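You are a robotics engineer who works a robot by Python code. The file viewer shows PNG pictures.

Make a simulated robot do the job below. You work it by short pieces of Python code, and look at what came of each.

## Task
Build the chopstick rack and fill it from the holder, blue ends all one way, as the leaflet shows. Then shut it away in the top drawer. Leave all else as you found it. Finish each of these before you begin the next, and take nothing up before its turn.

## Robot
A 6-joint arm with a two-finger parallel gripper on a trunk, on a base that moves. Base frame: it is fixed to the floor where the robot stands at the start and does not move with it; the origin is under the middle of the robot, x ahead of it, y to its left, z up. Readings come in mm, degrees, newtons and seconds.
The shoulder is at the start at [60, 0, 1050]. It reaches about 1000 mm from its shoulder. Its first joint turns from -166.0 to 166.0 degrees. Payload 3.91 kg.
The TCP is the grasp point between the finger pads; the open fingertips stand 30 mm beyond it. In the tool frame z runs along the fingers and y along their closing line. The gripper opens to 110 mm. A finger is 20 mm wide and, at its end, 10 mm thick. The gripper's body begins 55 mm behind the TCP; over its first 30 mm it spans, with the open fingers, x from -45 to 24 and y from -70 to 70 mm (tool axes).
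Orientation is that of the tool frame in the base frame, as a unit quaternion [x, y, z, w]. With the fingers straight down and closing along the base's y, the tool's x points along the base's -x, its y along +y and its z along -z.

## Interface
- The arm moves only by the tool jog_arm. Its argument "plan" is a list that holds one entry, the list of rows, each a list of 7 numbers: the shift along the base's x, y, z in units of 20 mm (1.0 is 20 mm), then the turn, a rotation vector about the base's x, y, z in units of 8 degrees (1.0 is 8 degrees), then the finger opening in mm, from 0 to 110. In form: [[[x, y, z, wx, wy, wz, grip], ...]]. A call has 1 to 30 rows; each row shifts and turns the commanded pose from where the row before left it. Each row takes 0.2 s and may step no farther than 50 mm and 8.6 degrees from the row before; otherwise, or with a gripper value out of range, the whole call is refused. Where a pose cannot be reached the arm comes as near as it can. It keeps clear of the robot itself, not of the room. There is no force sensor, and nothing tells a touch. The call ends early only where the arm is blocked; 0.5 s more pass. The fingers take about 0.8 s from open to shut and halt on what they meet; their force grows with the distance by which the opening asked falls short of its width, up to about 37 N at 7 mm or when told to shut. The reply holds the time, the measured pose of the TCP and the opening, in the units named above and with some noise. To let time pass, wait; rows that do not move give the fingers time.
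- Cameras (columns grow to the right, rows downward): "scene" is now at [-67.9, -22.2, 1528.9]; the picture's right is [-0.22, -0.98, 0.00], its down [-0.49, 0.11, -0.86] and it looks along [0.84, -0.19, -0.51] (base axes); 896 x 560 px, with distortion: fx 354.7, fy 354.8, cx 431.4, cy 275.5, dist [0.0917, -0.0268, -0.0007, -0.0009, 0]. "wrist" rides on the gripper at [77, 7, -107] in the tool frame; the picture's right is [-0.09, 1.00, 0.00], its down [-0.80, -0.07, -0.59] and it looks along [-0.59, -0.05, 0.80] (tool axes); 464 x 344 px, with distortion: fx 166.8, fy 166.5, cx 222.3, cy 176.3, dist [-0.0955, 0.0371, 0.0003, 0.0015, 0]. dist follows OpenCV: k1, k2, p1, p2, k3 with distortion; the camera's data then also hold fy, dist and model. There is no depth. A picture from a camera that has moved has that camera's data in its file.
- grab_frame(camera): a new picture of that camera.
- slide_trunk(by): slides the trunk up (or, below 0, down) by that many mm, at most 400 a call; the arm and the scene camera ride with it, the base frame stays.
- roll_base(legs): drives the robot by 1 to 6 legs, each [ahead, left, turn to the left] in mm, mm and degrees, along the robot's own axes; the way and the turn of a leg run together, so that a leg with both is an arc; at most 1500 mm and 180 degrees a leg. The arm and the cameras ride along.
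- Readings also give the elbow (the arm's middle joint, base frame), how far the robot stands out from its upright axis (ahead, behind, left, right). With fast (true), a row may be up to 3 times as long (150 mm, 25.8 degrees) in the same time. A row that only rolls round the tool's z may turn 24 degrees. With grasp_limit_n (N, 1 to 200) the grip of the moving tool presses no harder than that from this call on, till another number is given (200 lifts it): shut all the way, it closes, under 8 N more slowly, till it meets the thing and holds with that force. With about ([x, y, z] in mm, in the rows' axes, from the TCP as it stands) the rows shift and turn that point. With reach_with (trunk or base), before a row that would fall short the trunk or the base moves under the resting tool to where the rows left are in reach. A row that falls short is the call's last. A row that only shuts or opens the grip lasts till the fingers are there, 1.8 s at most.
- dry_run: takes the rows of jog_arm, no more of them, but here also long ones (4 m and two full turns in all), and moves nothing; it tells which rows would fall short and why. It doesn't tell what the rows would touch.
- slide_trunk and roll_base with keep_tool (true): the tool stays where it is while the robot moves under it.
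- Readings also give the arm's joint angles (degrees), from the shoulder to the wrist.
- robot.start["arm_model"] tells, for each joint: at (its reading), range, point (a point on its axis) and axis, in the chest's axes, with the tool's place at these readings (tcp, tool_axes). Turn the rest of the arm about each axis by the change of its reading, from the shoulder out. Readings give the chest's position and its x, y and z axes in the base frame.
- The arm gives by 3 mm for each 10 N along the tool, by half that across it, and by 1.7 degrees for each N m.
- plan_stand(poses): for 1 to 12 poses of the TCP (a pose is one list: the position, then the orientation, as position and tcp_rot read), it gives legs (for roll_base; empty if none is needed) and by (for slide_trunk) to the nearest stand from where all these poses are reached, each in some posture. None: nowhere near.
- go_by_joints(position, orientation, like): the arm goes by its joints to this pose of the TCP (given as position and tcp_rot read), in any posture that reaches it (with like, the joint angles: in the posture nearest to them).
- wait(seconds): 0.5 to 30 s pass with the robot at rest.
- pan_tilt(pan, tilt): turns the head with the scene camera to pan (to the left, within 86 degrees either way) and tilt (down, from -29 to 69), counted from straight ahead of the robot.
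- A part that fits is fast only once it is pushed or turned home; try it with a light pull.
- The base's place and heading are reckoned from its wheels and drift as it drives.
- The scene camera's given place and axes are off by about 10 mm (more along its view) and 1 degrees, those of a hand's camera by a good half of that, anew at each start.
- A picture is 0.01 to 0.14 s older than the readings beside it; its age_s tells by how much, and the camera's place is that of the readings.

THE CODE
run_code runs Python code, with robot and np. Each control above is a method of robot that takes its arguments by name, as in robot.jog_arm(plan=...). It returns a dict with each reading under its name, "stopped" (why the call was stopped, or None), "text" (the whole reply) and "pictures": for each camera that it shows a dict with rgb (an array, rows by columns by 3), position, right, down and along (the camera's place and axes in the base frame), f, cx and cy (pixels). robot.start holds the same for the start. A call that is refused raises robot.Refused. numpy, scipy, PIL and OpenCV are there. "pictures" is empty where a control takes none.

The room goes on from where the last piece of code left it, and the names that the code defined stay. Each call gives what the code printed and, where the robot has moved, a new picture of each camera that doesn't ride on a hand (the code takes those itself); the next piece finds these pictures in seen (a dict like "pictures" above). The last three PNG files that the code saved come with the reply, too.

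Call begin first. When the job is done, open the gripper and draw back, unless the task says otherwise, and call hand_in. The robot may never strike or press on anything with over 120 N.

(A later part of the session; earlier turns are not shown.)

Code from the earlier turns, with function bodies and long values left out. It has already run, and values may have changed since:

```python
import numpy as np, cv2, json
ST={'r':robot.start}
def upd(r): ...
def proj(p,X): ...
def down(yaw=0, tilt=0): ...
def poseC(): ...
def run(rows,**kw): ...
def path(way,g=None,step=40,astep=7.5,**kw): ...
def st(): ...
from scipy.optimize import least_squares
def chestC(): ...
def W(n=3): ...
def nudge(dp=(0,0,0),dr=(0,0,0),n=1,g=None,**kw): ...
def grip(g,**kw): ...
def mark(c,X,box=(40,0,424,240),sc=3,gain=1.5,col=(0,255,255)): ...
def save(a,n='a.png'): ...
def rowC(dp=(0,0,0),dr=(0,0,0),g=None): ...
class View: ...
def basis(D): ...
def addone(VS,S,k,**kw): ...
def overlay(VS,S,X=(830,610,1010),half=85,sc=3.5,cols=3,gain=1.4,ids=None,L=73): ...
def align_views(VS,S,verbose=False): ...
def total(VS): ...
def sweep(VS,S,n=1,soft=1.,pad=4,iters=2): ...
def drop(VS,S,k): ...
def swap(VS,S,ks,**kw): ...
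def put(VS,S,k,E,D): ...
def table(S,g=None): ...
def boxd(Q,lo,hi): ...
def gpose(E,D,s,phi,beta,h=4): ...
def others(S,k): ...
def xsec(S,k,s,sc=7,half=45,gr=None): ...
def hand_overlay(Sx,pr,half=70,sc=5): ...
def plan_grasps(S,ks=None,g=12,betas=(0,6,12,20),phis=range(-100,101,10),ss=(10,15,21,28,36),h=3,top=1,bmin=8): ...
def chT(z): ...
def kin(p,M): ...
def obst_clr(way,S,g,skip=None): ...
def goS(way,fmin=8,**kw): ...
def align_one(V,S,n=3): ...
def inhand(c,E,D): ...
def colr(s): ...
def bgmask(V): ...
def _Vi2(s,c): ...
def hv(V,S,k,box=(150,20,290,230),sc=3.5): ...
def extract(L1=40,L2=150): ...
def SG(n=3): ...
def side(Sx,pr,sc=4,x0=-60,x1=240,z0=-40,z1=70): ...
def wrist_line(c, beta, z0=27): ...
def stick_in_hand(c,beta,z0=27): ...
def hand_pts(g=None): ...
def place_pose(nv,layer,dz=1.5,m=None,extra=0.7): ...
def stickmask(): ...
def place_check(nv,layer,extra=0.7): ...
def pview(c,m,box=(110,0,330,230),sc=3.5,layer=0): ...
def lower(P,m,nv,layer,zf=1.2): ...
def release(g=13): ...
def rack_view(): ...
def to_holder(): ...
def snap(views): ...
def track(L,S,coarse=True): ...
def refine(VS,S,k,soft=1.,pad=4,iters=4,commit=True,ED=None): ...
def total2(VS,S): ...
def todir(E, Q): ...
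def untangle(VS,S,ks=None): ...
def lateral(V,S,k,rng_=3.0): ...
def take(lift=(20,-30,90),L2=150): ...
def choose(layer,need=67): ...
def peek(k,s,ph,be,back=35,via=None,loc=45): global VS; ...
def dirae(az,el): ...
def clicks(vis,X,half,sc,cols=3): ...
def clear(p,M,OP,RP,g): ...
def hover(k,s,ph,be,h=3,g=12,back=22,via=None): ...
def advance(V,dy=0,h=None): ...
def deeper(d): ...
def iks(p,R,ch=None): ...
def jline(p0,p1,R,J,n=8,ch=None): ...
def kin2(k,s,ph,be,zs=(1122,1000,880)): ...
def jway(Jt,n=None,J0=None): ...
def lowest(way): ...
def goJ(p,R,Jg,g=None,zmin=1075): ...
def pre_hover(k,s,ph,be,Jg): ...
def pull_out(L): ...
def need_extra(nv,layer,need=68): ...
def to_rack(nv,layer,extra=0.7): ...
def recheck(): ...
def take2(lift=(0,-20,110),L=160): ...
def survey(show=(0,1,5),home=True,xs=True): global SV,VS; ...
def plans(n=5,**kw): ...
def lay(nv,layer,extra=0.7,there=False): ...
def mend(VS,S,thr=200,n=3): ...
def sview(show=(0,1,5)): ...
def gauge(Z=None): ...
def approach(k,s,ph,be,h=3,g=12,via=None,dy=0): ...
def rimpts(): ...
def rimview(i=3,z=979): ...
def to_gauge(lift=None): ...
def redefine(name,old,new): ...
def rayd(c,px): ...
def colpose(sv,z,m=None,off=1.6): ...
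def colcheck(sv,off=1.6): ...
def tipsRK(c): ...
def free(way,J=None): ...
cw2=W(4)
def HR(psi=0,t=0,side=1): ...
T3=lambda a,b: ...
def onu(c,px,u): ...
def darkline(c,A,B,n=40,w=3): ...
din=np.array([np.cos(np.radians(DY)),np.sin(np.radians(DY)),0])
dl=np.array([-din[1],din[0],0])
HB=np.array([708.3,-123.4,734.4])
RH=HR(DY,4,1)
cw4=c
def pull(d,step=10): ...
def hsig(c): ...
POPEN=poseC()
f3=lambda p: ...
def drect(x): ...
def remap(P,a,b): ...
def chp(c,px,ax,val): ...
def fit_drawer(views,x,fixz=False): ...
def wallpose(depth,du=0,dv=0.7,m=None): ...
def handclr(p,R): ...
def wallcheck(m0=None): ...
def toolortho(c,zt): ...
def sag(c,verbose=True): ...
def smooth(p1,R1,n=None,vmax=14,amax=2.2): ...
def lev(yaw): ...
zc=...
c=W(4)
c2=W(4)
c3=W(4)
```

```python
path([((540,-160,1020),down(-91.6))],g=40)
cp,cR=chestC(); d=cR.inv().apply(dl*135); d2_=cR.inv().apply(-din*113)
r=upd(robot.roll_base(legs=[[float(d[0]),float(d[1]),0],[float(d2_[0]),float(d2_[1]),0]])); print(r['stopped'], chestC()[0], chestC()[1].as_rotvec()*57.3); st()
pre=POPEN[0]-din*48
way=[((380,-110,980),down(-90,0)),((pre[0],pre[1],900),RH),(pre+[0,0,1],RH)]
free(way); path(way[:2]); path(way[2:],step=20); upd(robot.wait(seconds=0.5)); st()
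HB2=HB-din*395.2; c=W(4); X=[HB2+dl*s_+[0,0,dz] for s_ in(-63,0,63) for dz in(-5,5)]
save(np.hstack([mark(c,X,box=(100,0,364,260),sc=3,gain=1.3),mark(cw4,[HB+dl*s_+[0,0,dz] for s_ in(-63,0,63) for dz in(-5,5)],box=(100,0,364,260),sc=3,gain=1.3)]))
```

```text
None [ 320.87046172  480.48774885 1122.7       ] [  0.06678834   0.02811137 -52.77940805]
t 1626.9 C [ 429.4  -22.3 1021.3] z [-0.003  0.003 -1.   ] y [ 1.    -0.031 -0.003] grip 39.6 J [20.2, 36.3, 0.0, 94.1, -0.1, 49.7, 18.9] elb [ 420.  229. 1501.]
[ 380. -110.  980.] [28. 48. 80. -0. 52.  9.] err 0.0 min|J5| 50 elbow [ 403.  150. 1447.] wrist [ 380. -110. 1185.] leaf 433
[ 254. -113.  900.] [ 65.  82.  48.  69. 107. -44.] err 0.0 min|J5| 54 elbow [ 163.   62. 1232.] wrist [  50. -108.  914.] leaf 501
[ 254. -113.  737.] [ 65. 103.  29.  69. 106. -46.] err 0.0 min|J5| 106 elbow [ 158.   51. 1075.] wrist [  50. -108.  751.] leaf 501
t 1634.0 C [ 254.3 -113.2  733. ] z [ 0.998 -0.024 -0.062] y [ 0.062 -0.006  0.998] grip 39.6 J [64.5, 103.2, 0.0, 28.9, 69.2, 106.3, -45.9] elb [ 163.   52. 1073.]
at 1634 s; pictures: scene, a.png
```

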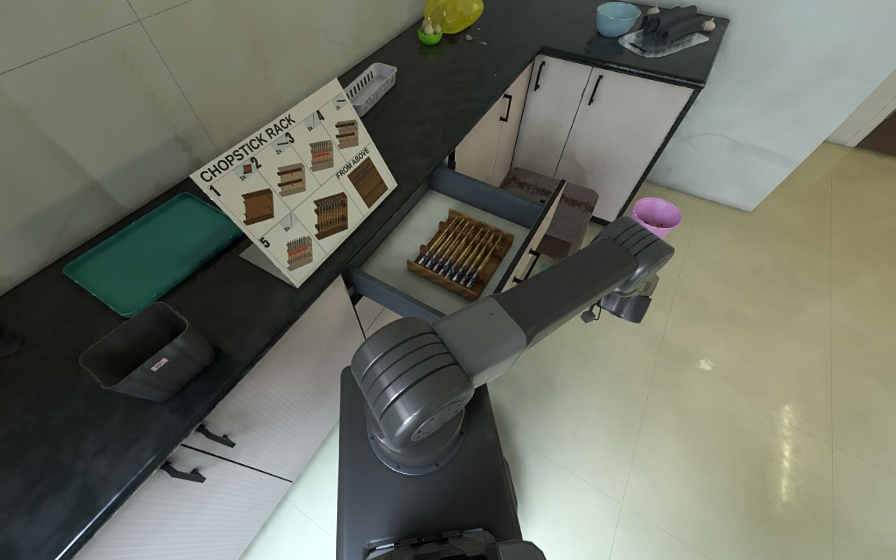

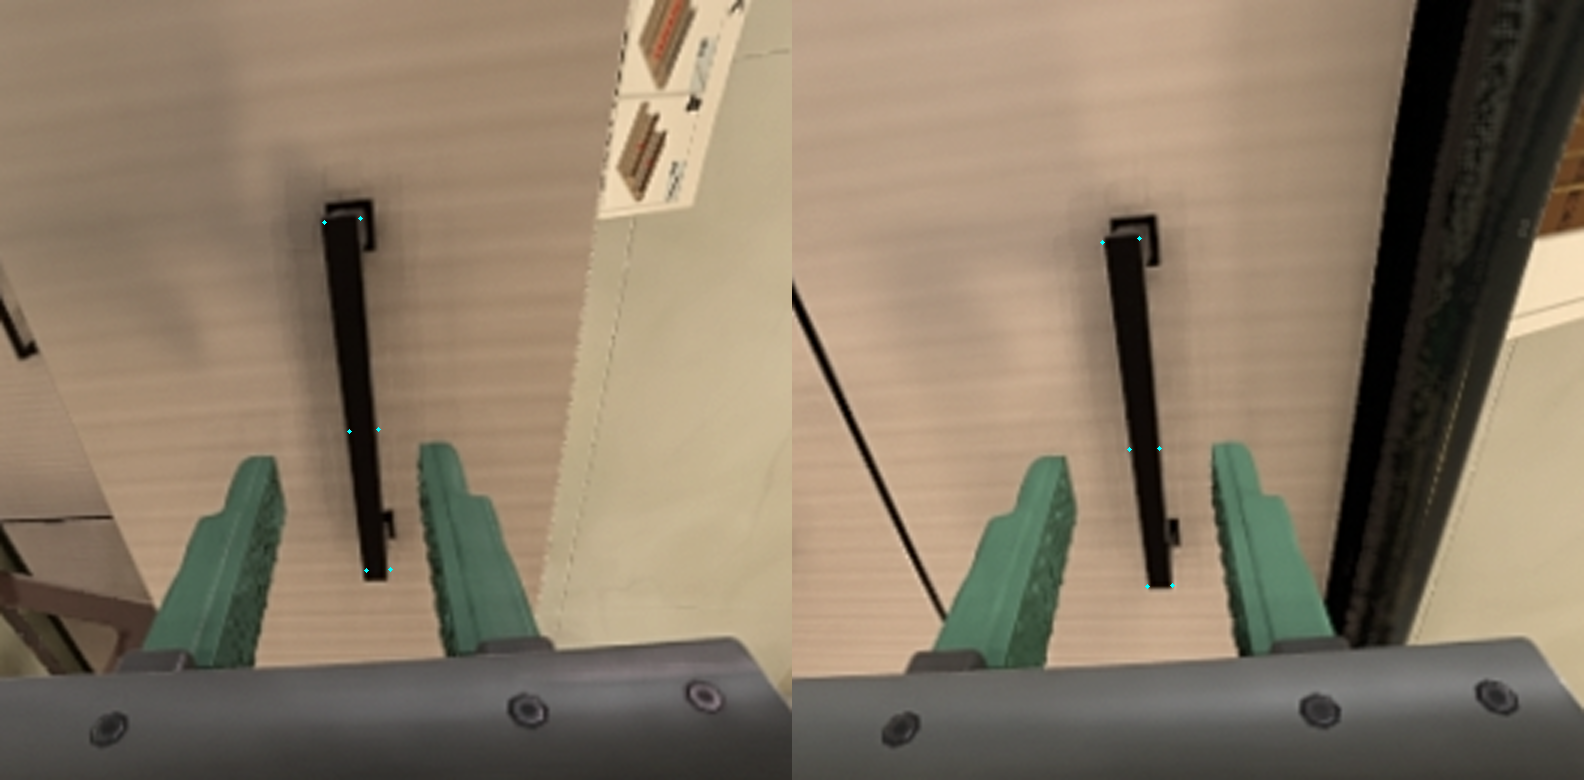

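```python
def hfit(c,H0,pl,pr):
    px=(np.array([pl,pr])+.5)/3-.5+[100,0]
    s=least_squares(lambda d:(proj(c,[H0+d+dl*63.5,H0+d-dl*63.5])-px).ravel(),np.zeros(3)); return s.x,np.abs(s.fun).max().round(2)
print('ref',hfit(cw4,HB,(330,237),(367,587))); dH,_=hfit(c,HB2,(341,216),(375,580)); print(dH,_)
dH=dH-hfit(cw4,HB,(330,237),(367,587))[0]; print(dH.round(1))
pg2=POPEN[0]+[dH[0],dH[1],0]; pg2[2]=735.8+np.clip(dH[2],-2,2)
path([(pg2,RH)],step=8); upd(robot.wait(seconds=0.5)); st(); c0=W(2)
save(np.hstack([mark(q,[],box=(110,0,330,230),sc=2.5,gain=1.3) for q in(c0,)]))
```

```text
ref (array([-0.49163151,  0.29686454,  0.30922954]), np.float64(0.43))
[-6.77161966  1.12930523  0.20259541] 0.78
[-6.3  0.8 -0.1]
t 1636.8 C [ 295.5 -113.4  737.9] z [ 0.997 -0.021 -0.068] y [ 0.068 -0.002  0.998] grip 39.6 J [61.2, 100.9, 0.0, 34.7, 70.6, 102.6, -48.7] elb [ 181.   41. 1090.]
at 1637 s; pictures: scene, a.png
```

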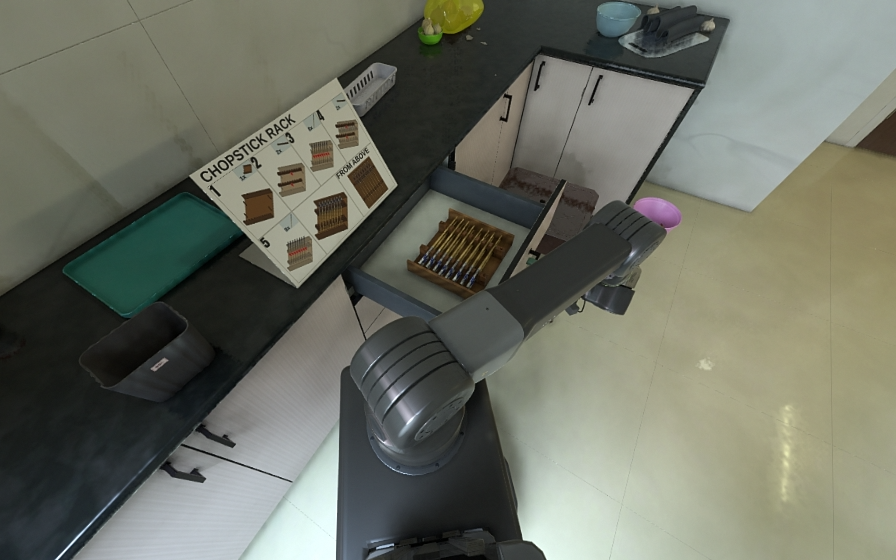

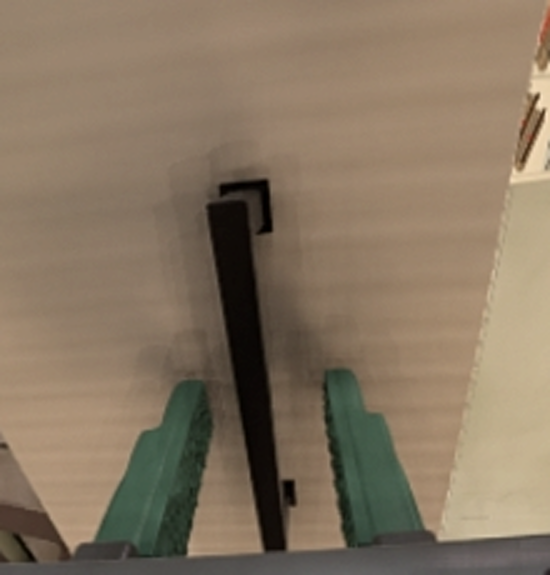

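```python
nudge((0,0,-1.8),n=2); w=grip(0,grasp_limit_n=25); print(w); assert 8<w<12
P1=poseC()[0]
def push(d,n):
    p0=poseC()[0]; w=np.diff((1-np.cos(np.pi*np.arange(n+1)/n))/2); r=run([rowC(din*d*k) for k in w]); upd(robot.wait(seconds=0.6)); p=poseC()[0]
    print('in',round((p-P1)@din,1),'step',round((p-p0)@din,1),'lat',round((p-P1)@dl,1),'dz',round(p[2]-P1[2],1),'grip',ST['r']['grip_width'],r['stopped']); return (p-p0)@din
Z=[]
for d in (120,130,120):
    push(d,20); Z.append(mark(SG(2),[],box=(330,150,590,370),sc=2.4,gain=1.6))
save(np.hstack(Z)); c=W(2); save(mark(c,[],box=(110,0,330,230),sc=2.5,gain=1.3),'b.png')
```

```text
10.0
in 118.5 step 118.5 lat -1.2 dz -0.5 grip 10.0 None
in 249.2 step 130.8 lat -1.3 dz 1.1 grip 10.0 None
in 368.3 step 119.1 lat -2.3 dz 0.6 grip 10.0 None
at 1654 s; pictures: scene, a.png, b.png
```

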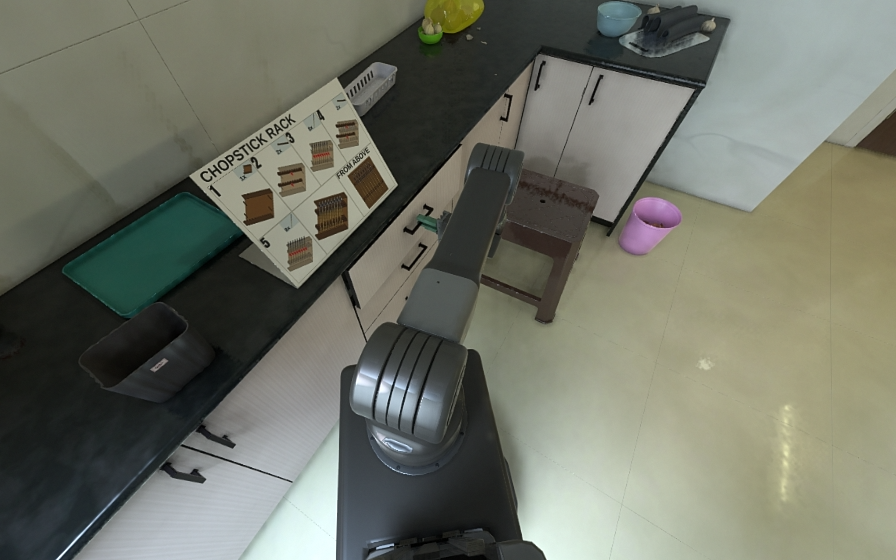

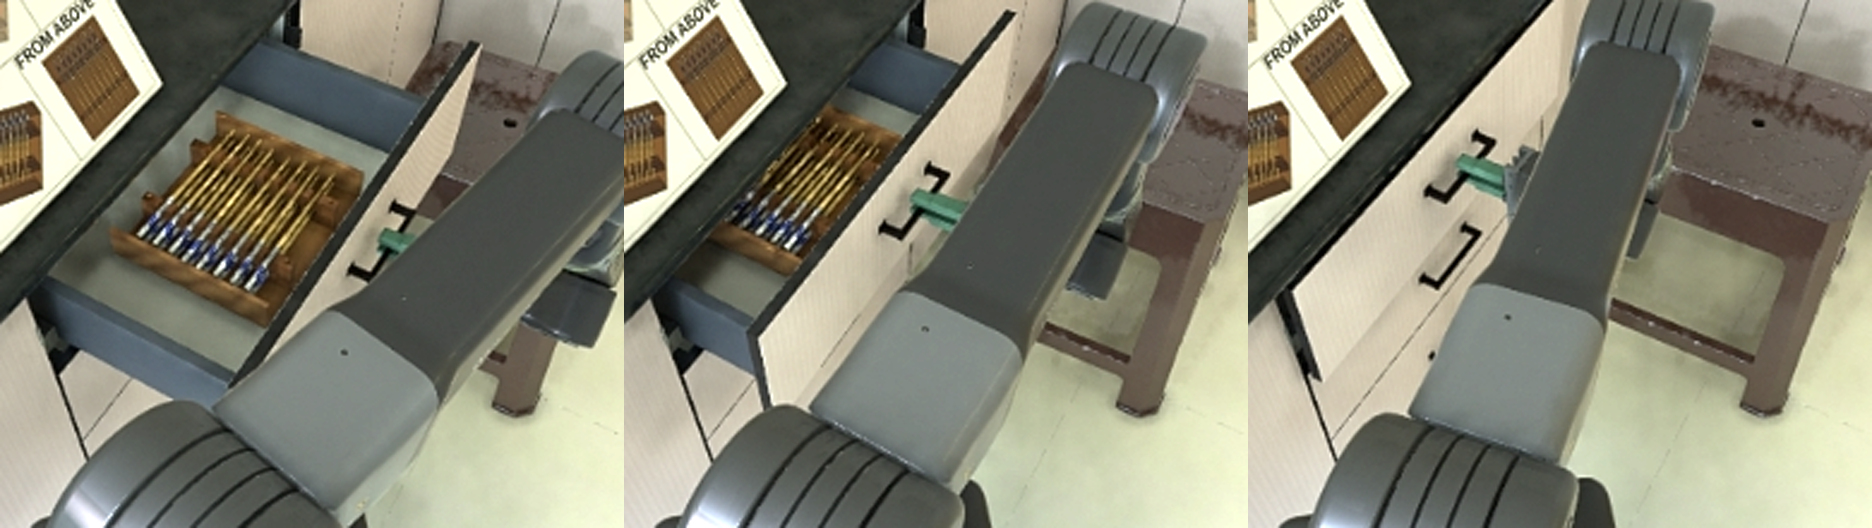

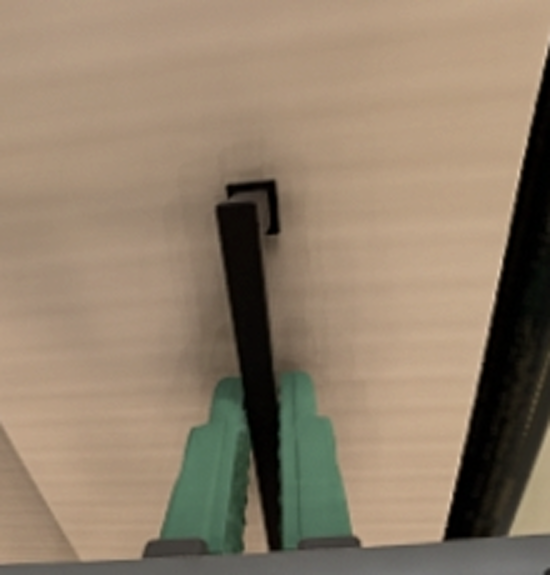

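```python
push(20,8); cmd=(poseC()[0]-P1)@din
for i in range(6):
    push(4,4); cmd+=4; got=np.mean([(upd(robot.wait(seconds=0.5)) and poseC()[0]-P1)@din for _ in range(2)]); print('   cmd',round(cmd,1),'got',round(got,1))
    if cmd-got>3.5: break
c=W(3); save(mark(c,[],box=(0,0,464,260),sc=2.5,gain=1.2))
```

```text
in 390.7 step 22.4 lat -1.9 dz 0.4 grip 10.0 None
in 393.9 step 3.2 lat -2.6 dz -0.1 grip 10.0 None
   cmd 394.7 got 394.0
in 394.1 step 0.1 lat -2.7 dz 0.4 grip 10.0 None
   cmd 398.7 got 394.1
at 1662 s; pictures: scene, a.png
```

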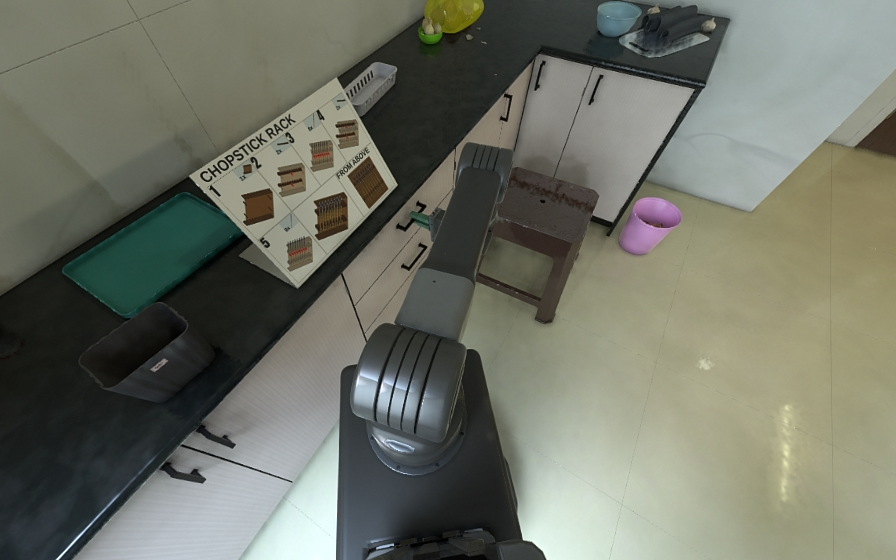

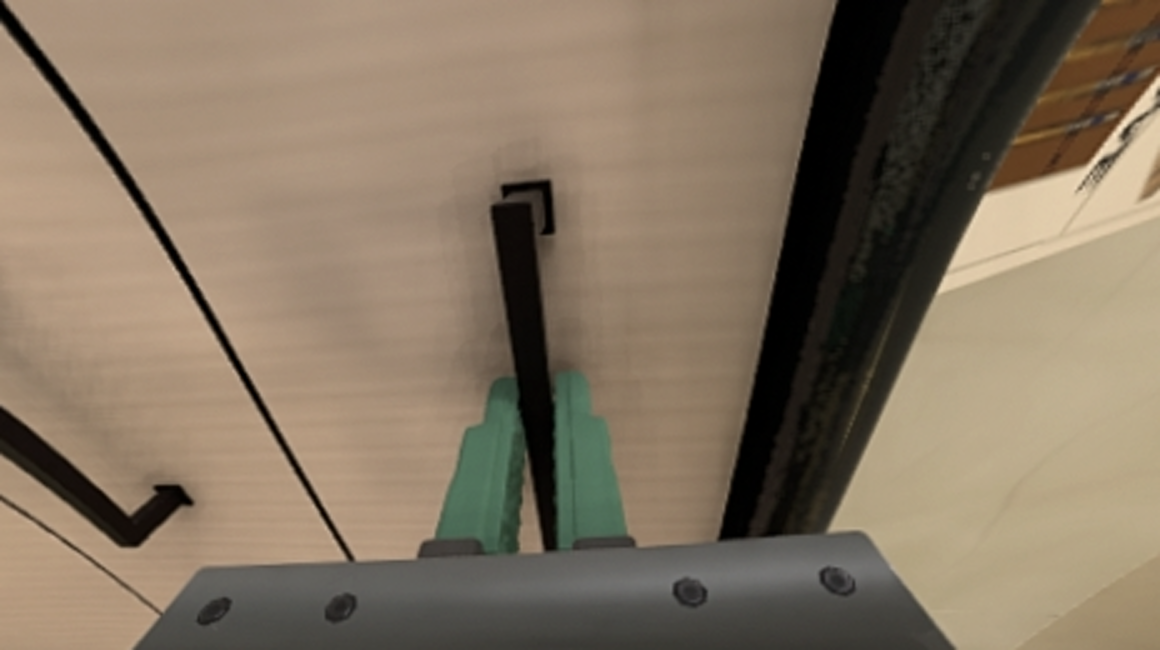

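```python
nudge(-din*2,n=2); grip(40); nudge(-din*100,n=8); upd(robot.wait(seconds=0.5))
path([((580,-60,790),down(0,45))],g=100); upd(robot.wait(seconds=1)); f2=W(4)
path([((500,-100,950),down(0,20))],g=110); upd(robot.wait(seconds=1)); f1=W(4); st()
save(np.hstack([mark(cw2,[],box=(0,0,464,260),sc=2,gain=1.2),mark(f2,[],box=(0,0,464,260),sc=2,gain=1.2)]),'b.png')
path([((400,-60,1050),down(-40))]); upd(robot.wait(seconds=0.5))
upd(robot.pan_tilt(pan=35,tilt=38)); cF=SG(3); save(cF['rgb'],'a.png')
s0=robot.start['pictures']['scene']['rgb']; save(s0,'c.png')
```

```text
t 1673.3 C [ 498.9 -100.6  949.2] z [ 0.343 -0.007 -0.939] y [-0.001  1.    -0.008] grip 109.6 J [23.4, 51.1, 0.0, 78.0, 26.2, 48.5, -93.4] elb [ 431.  140. 1431.]
at 1677 s; pictures: scene, b.png, a.png, c.png
```

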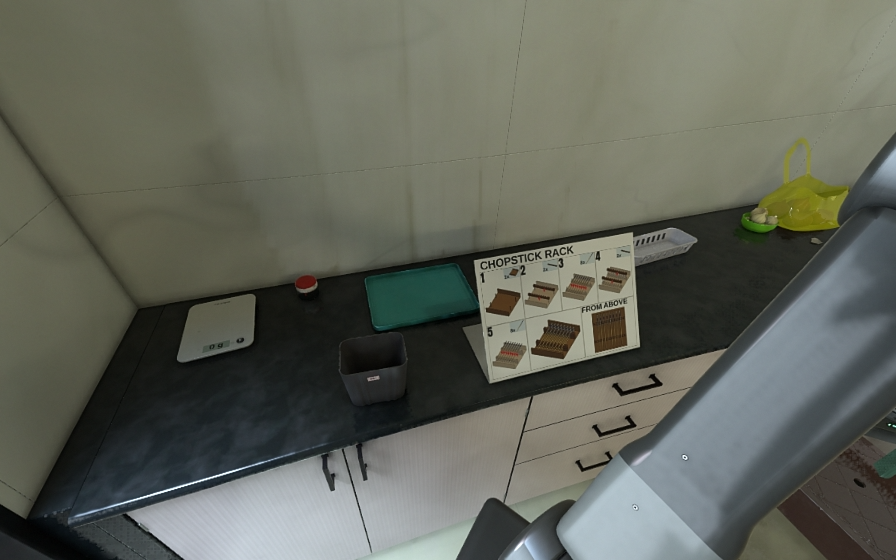

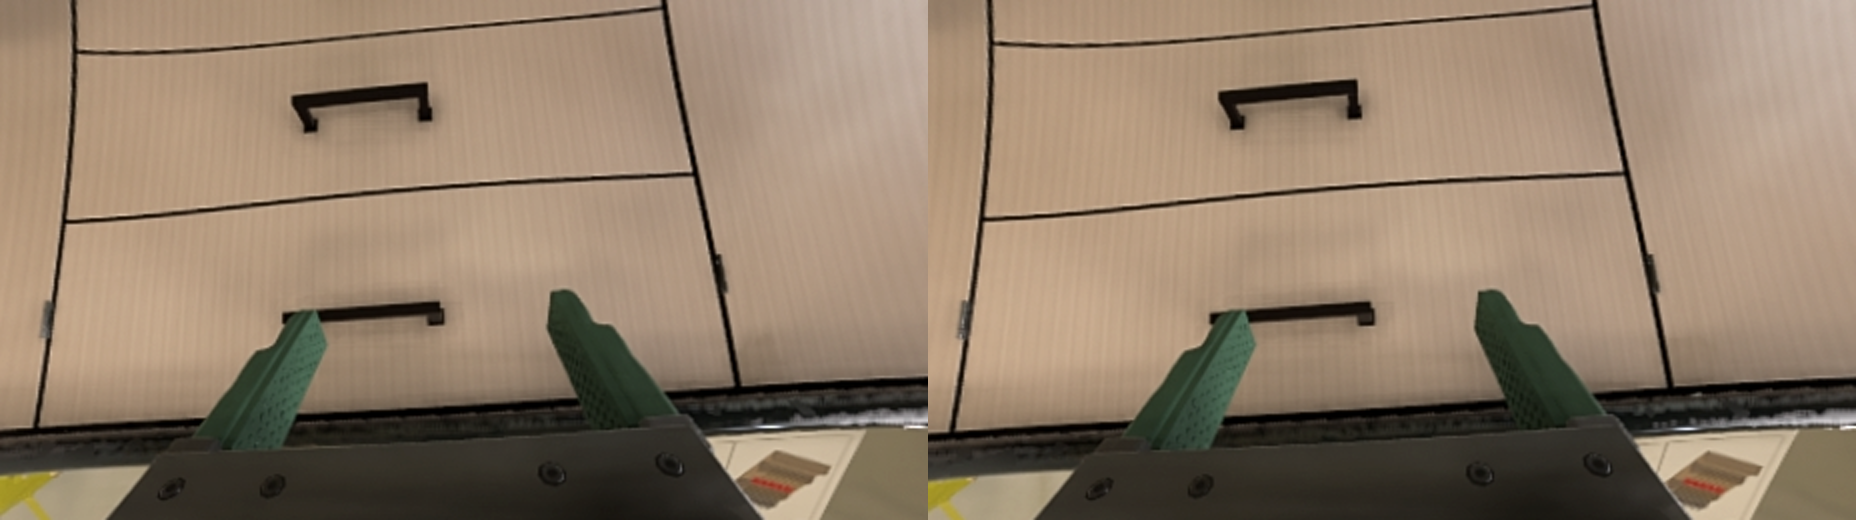

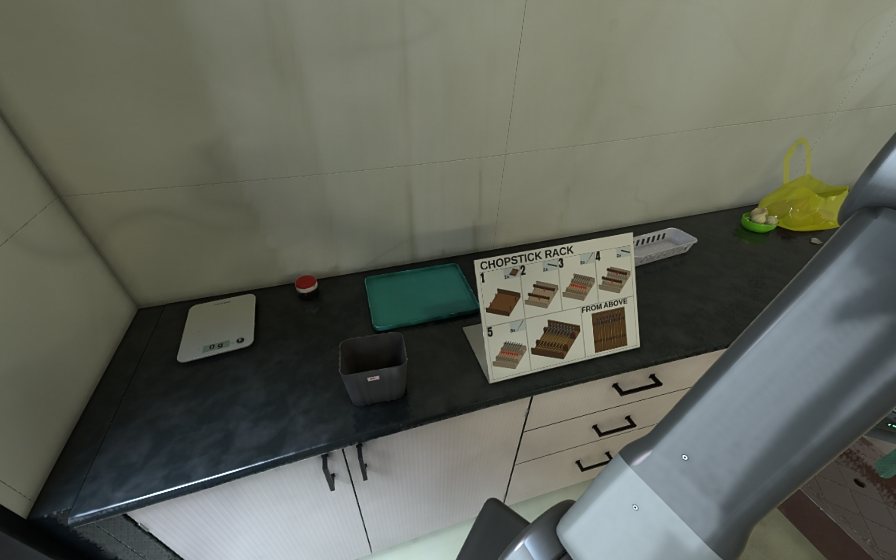

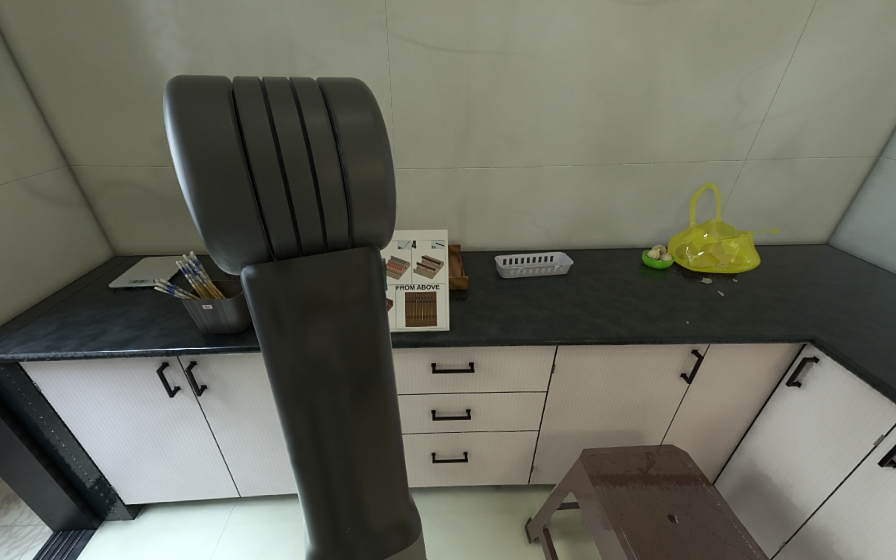

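Request:
hand_in()

```text
Handed in.
```

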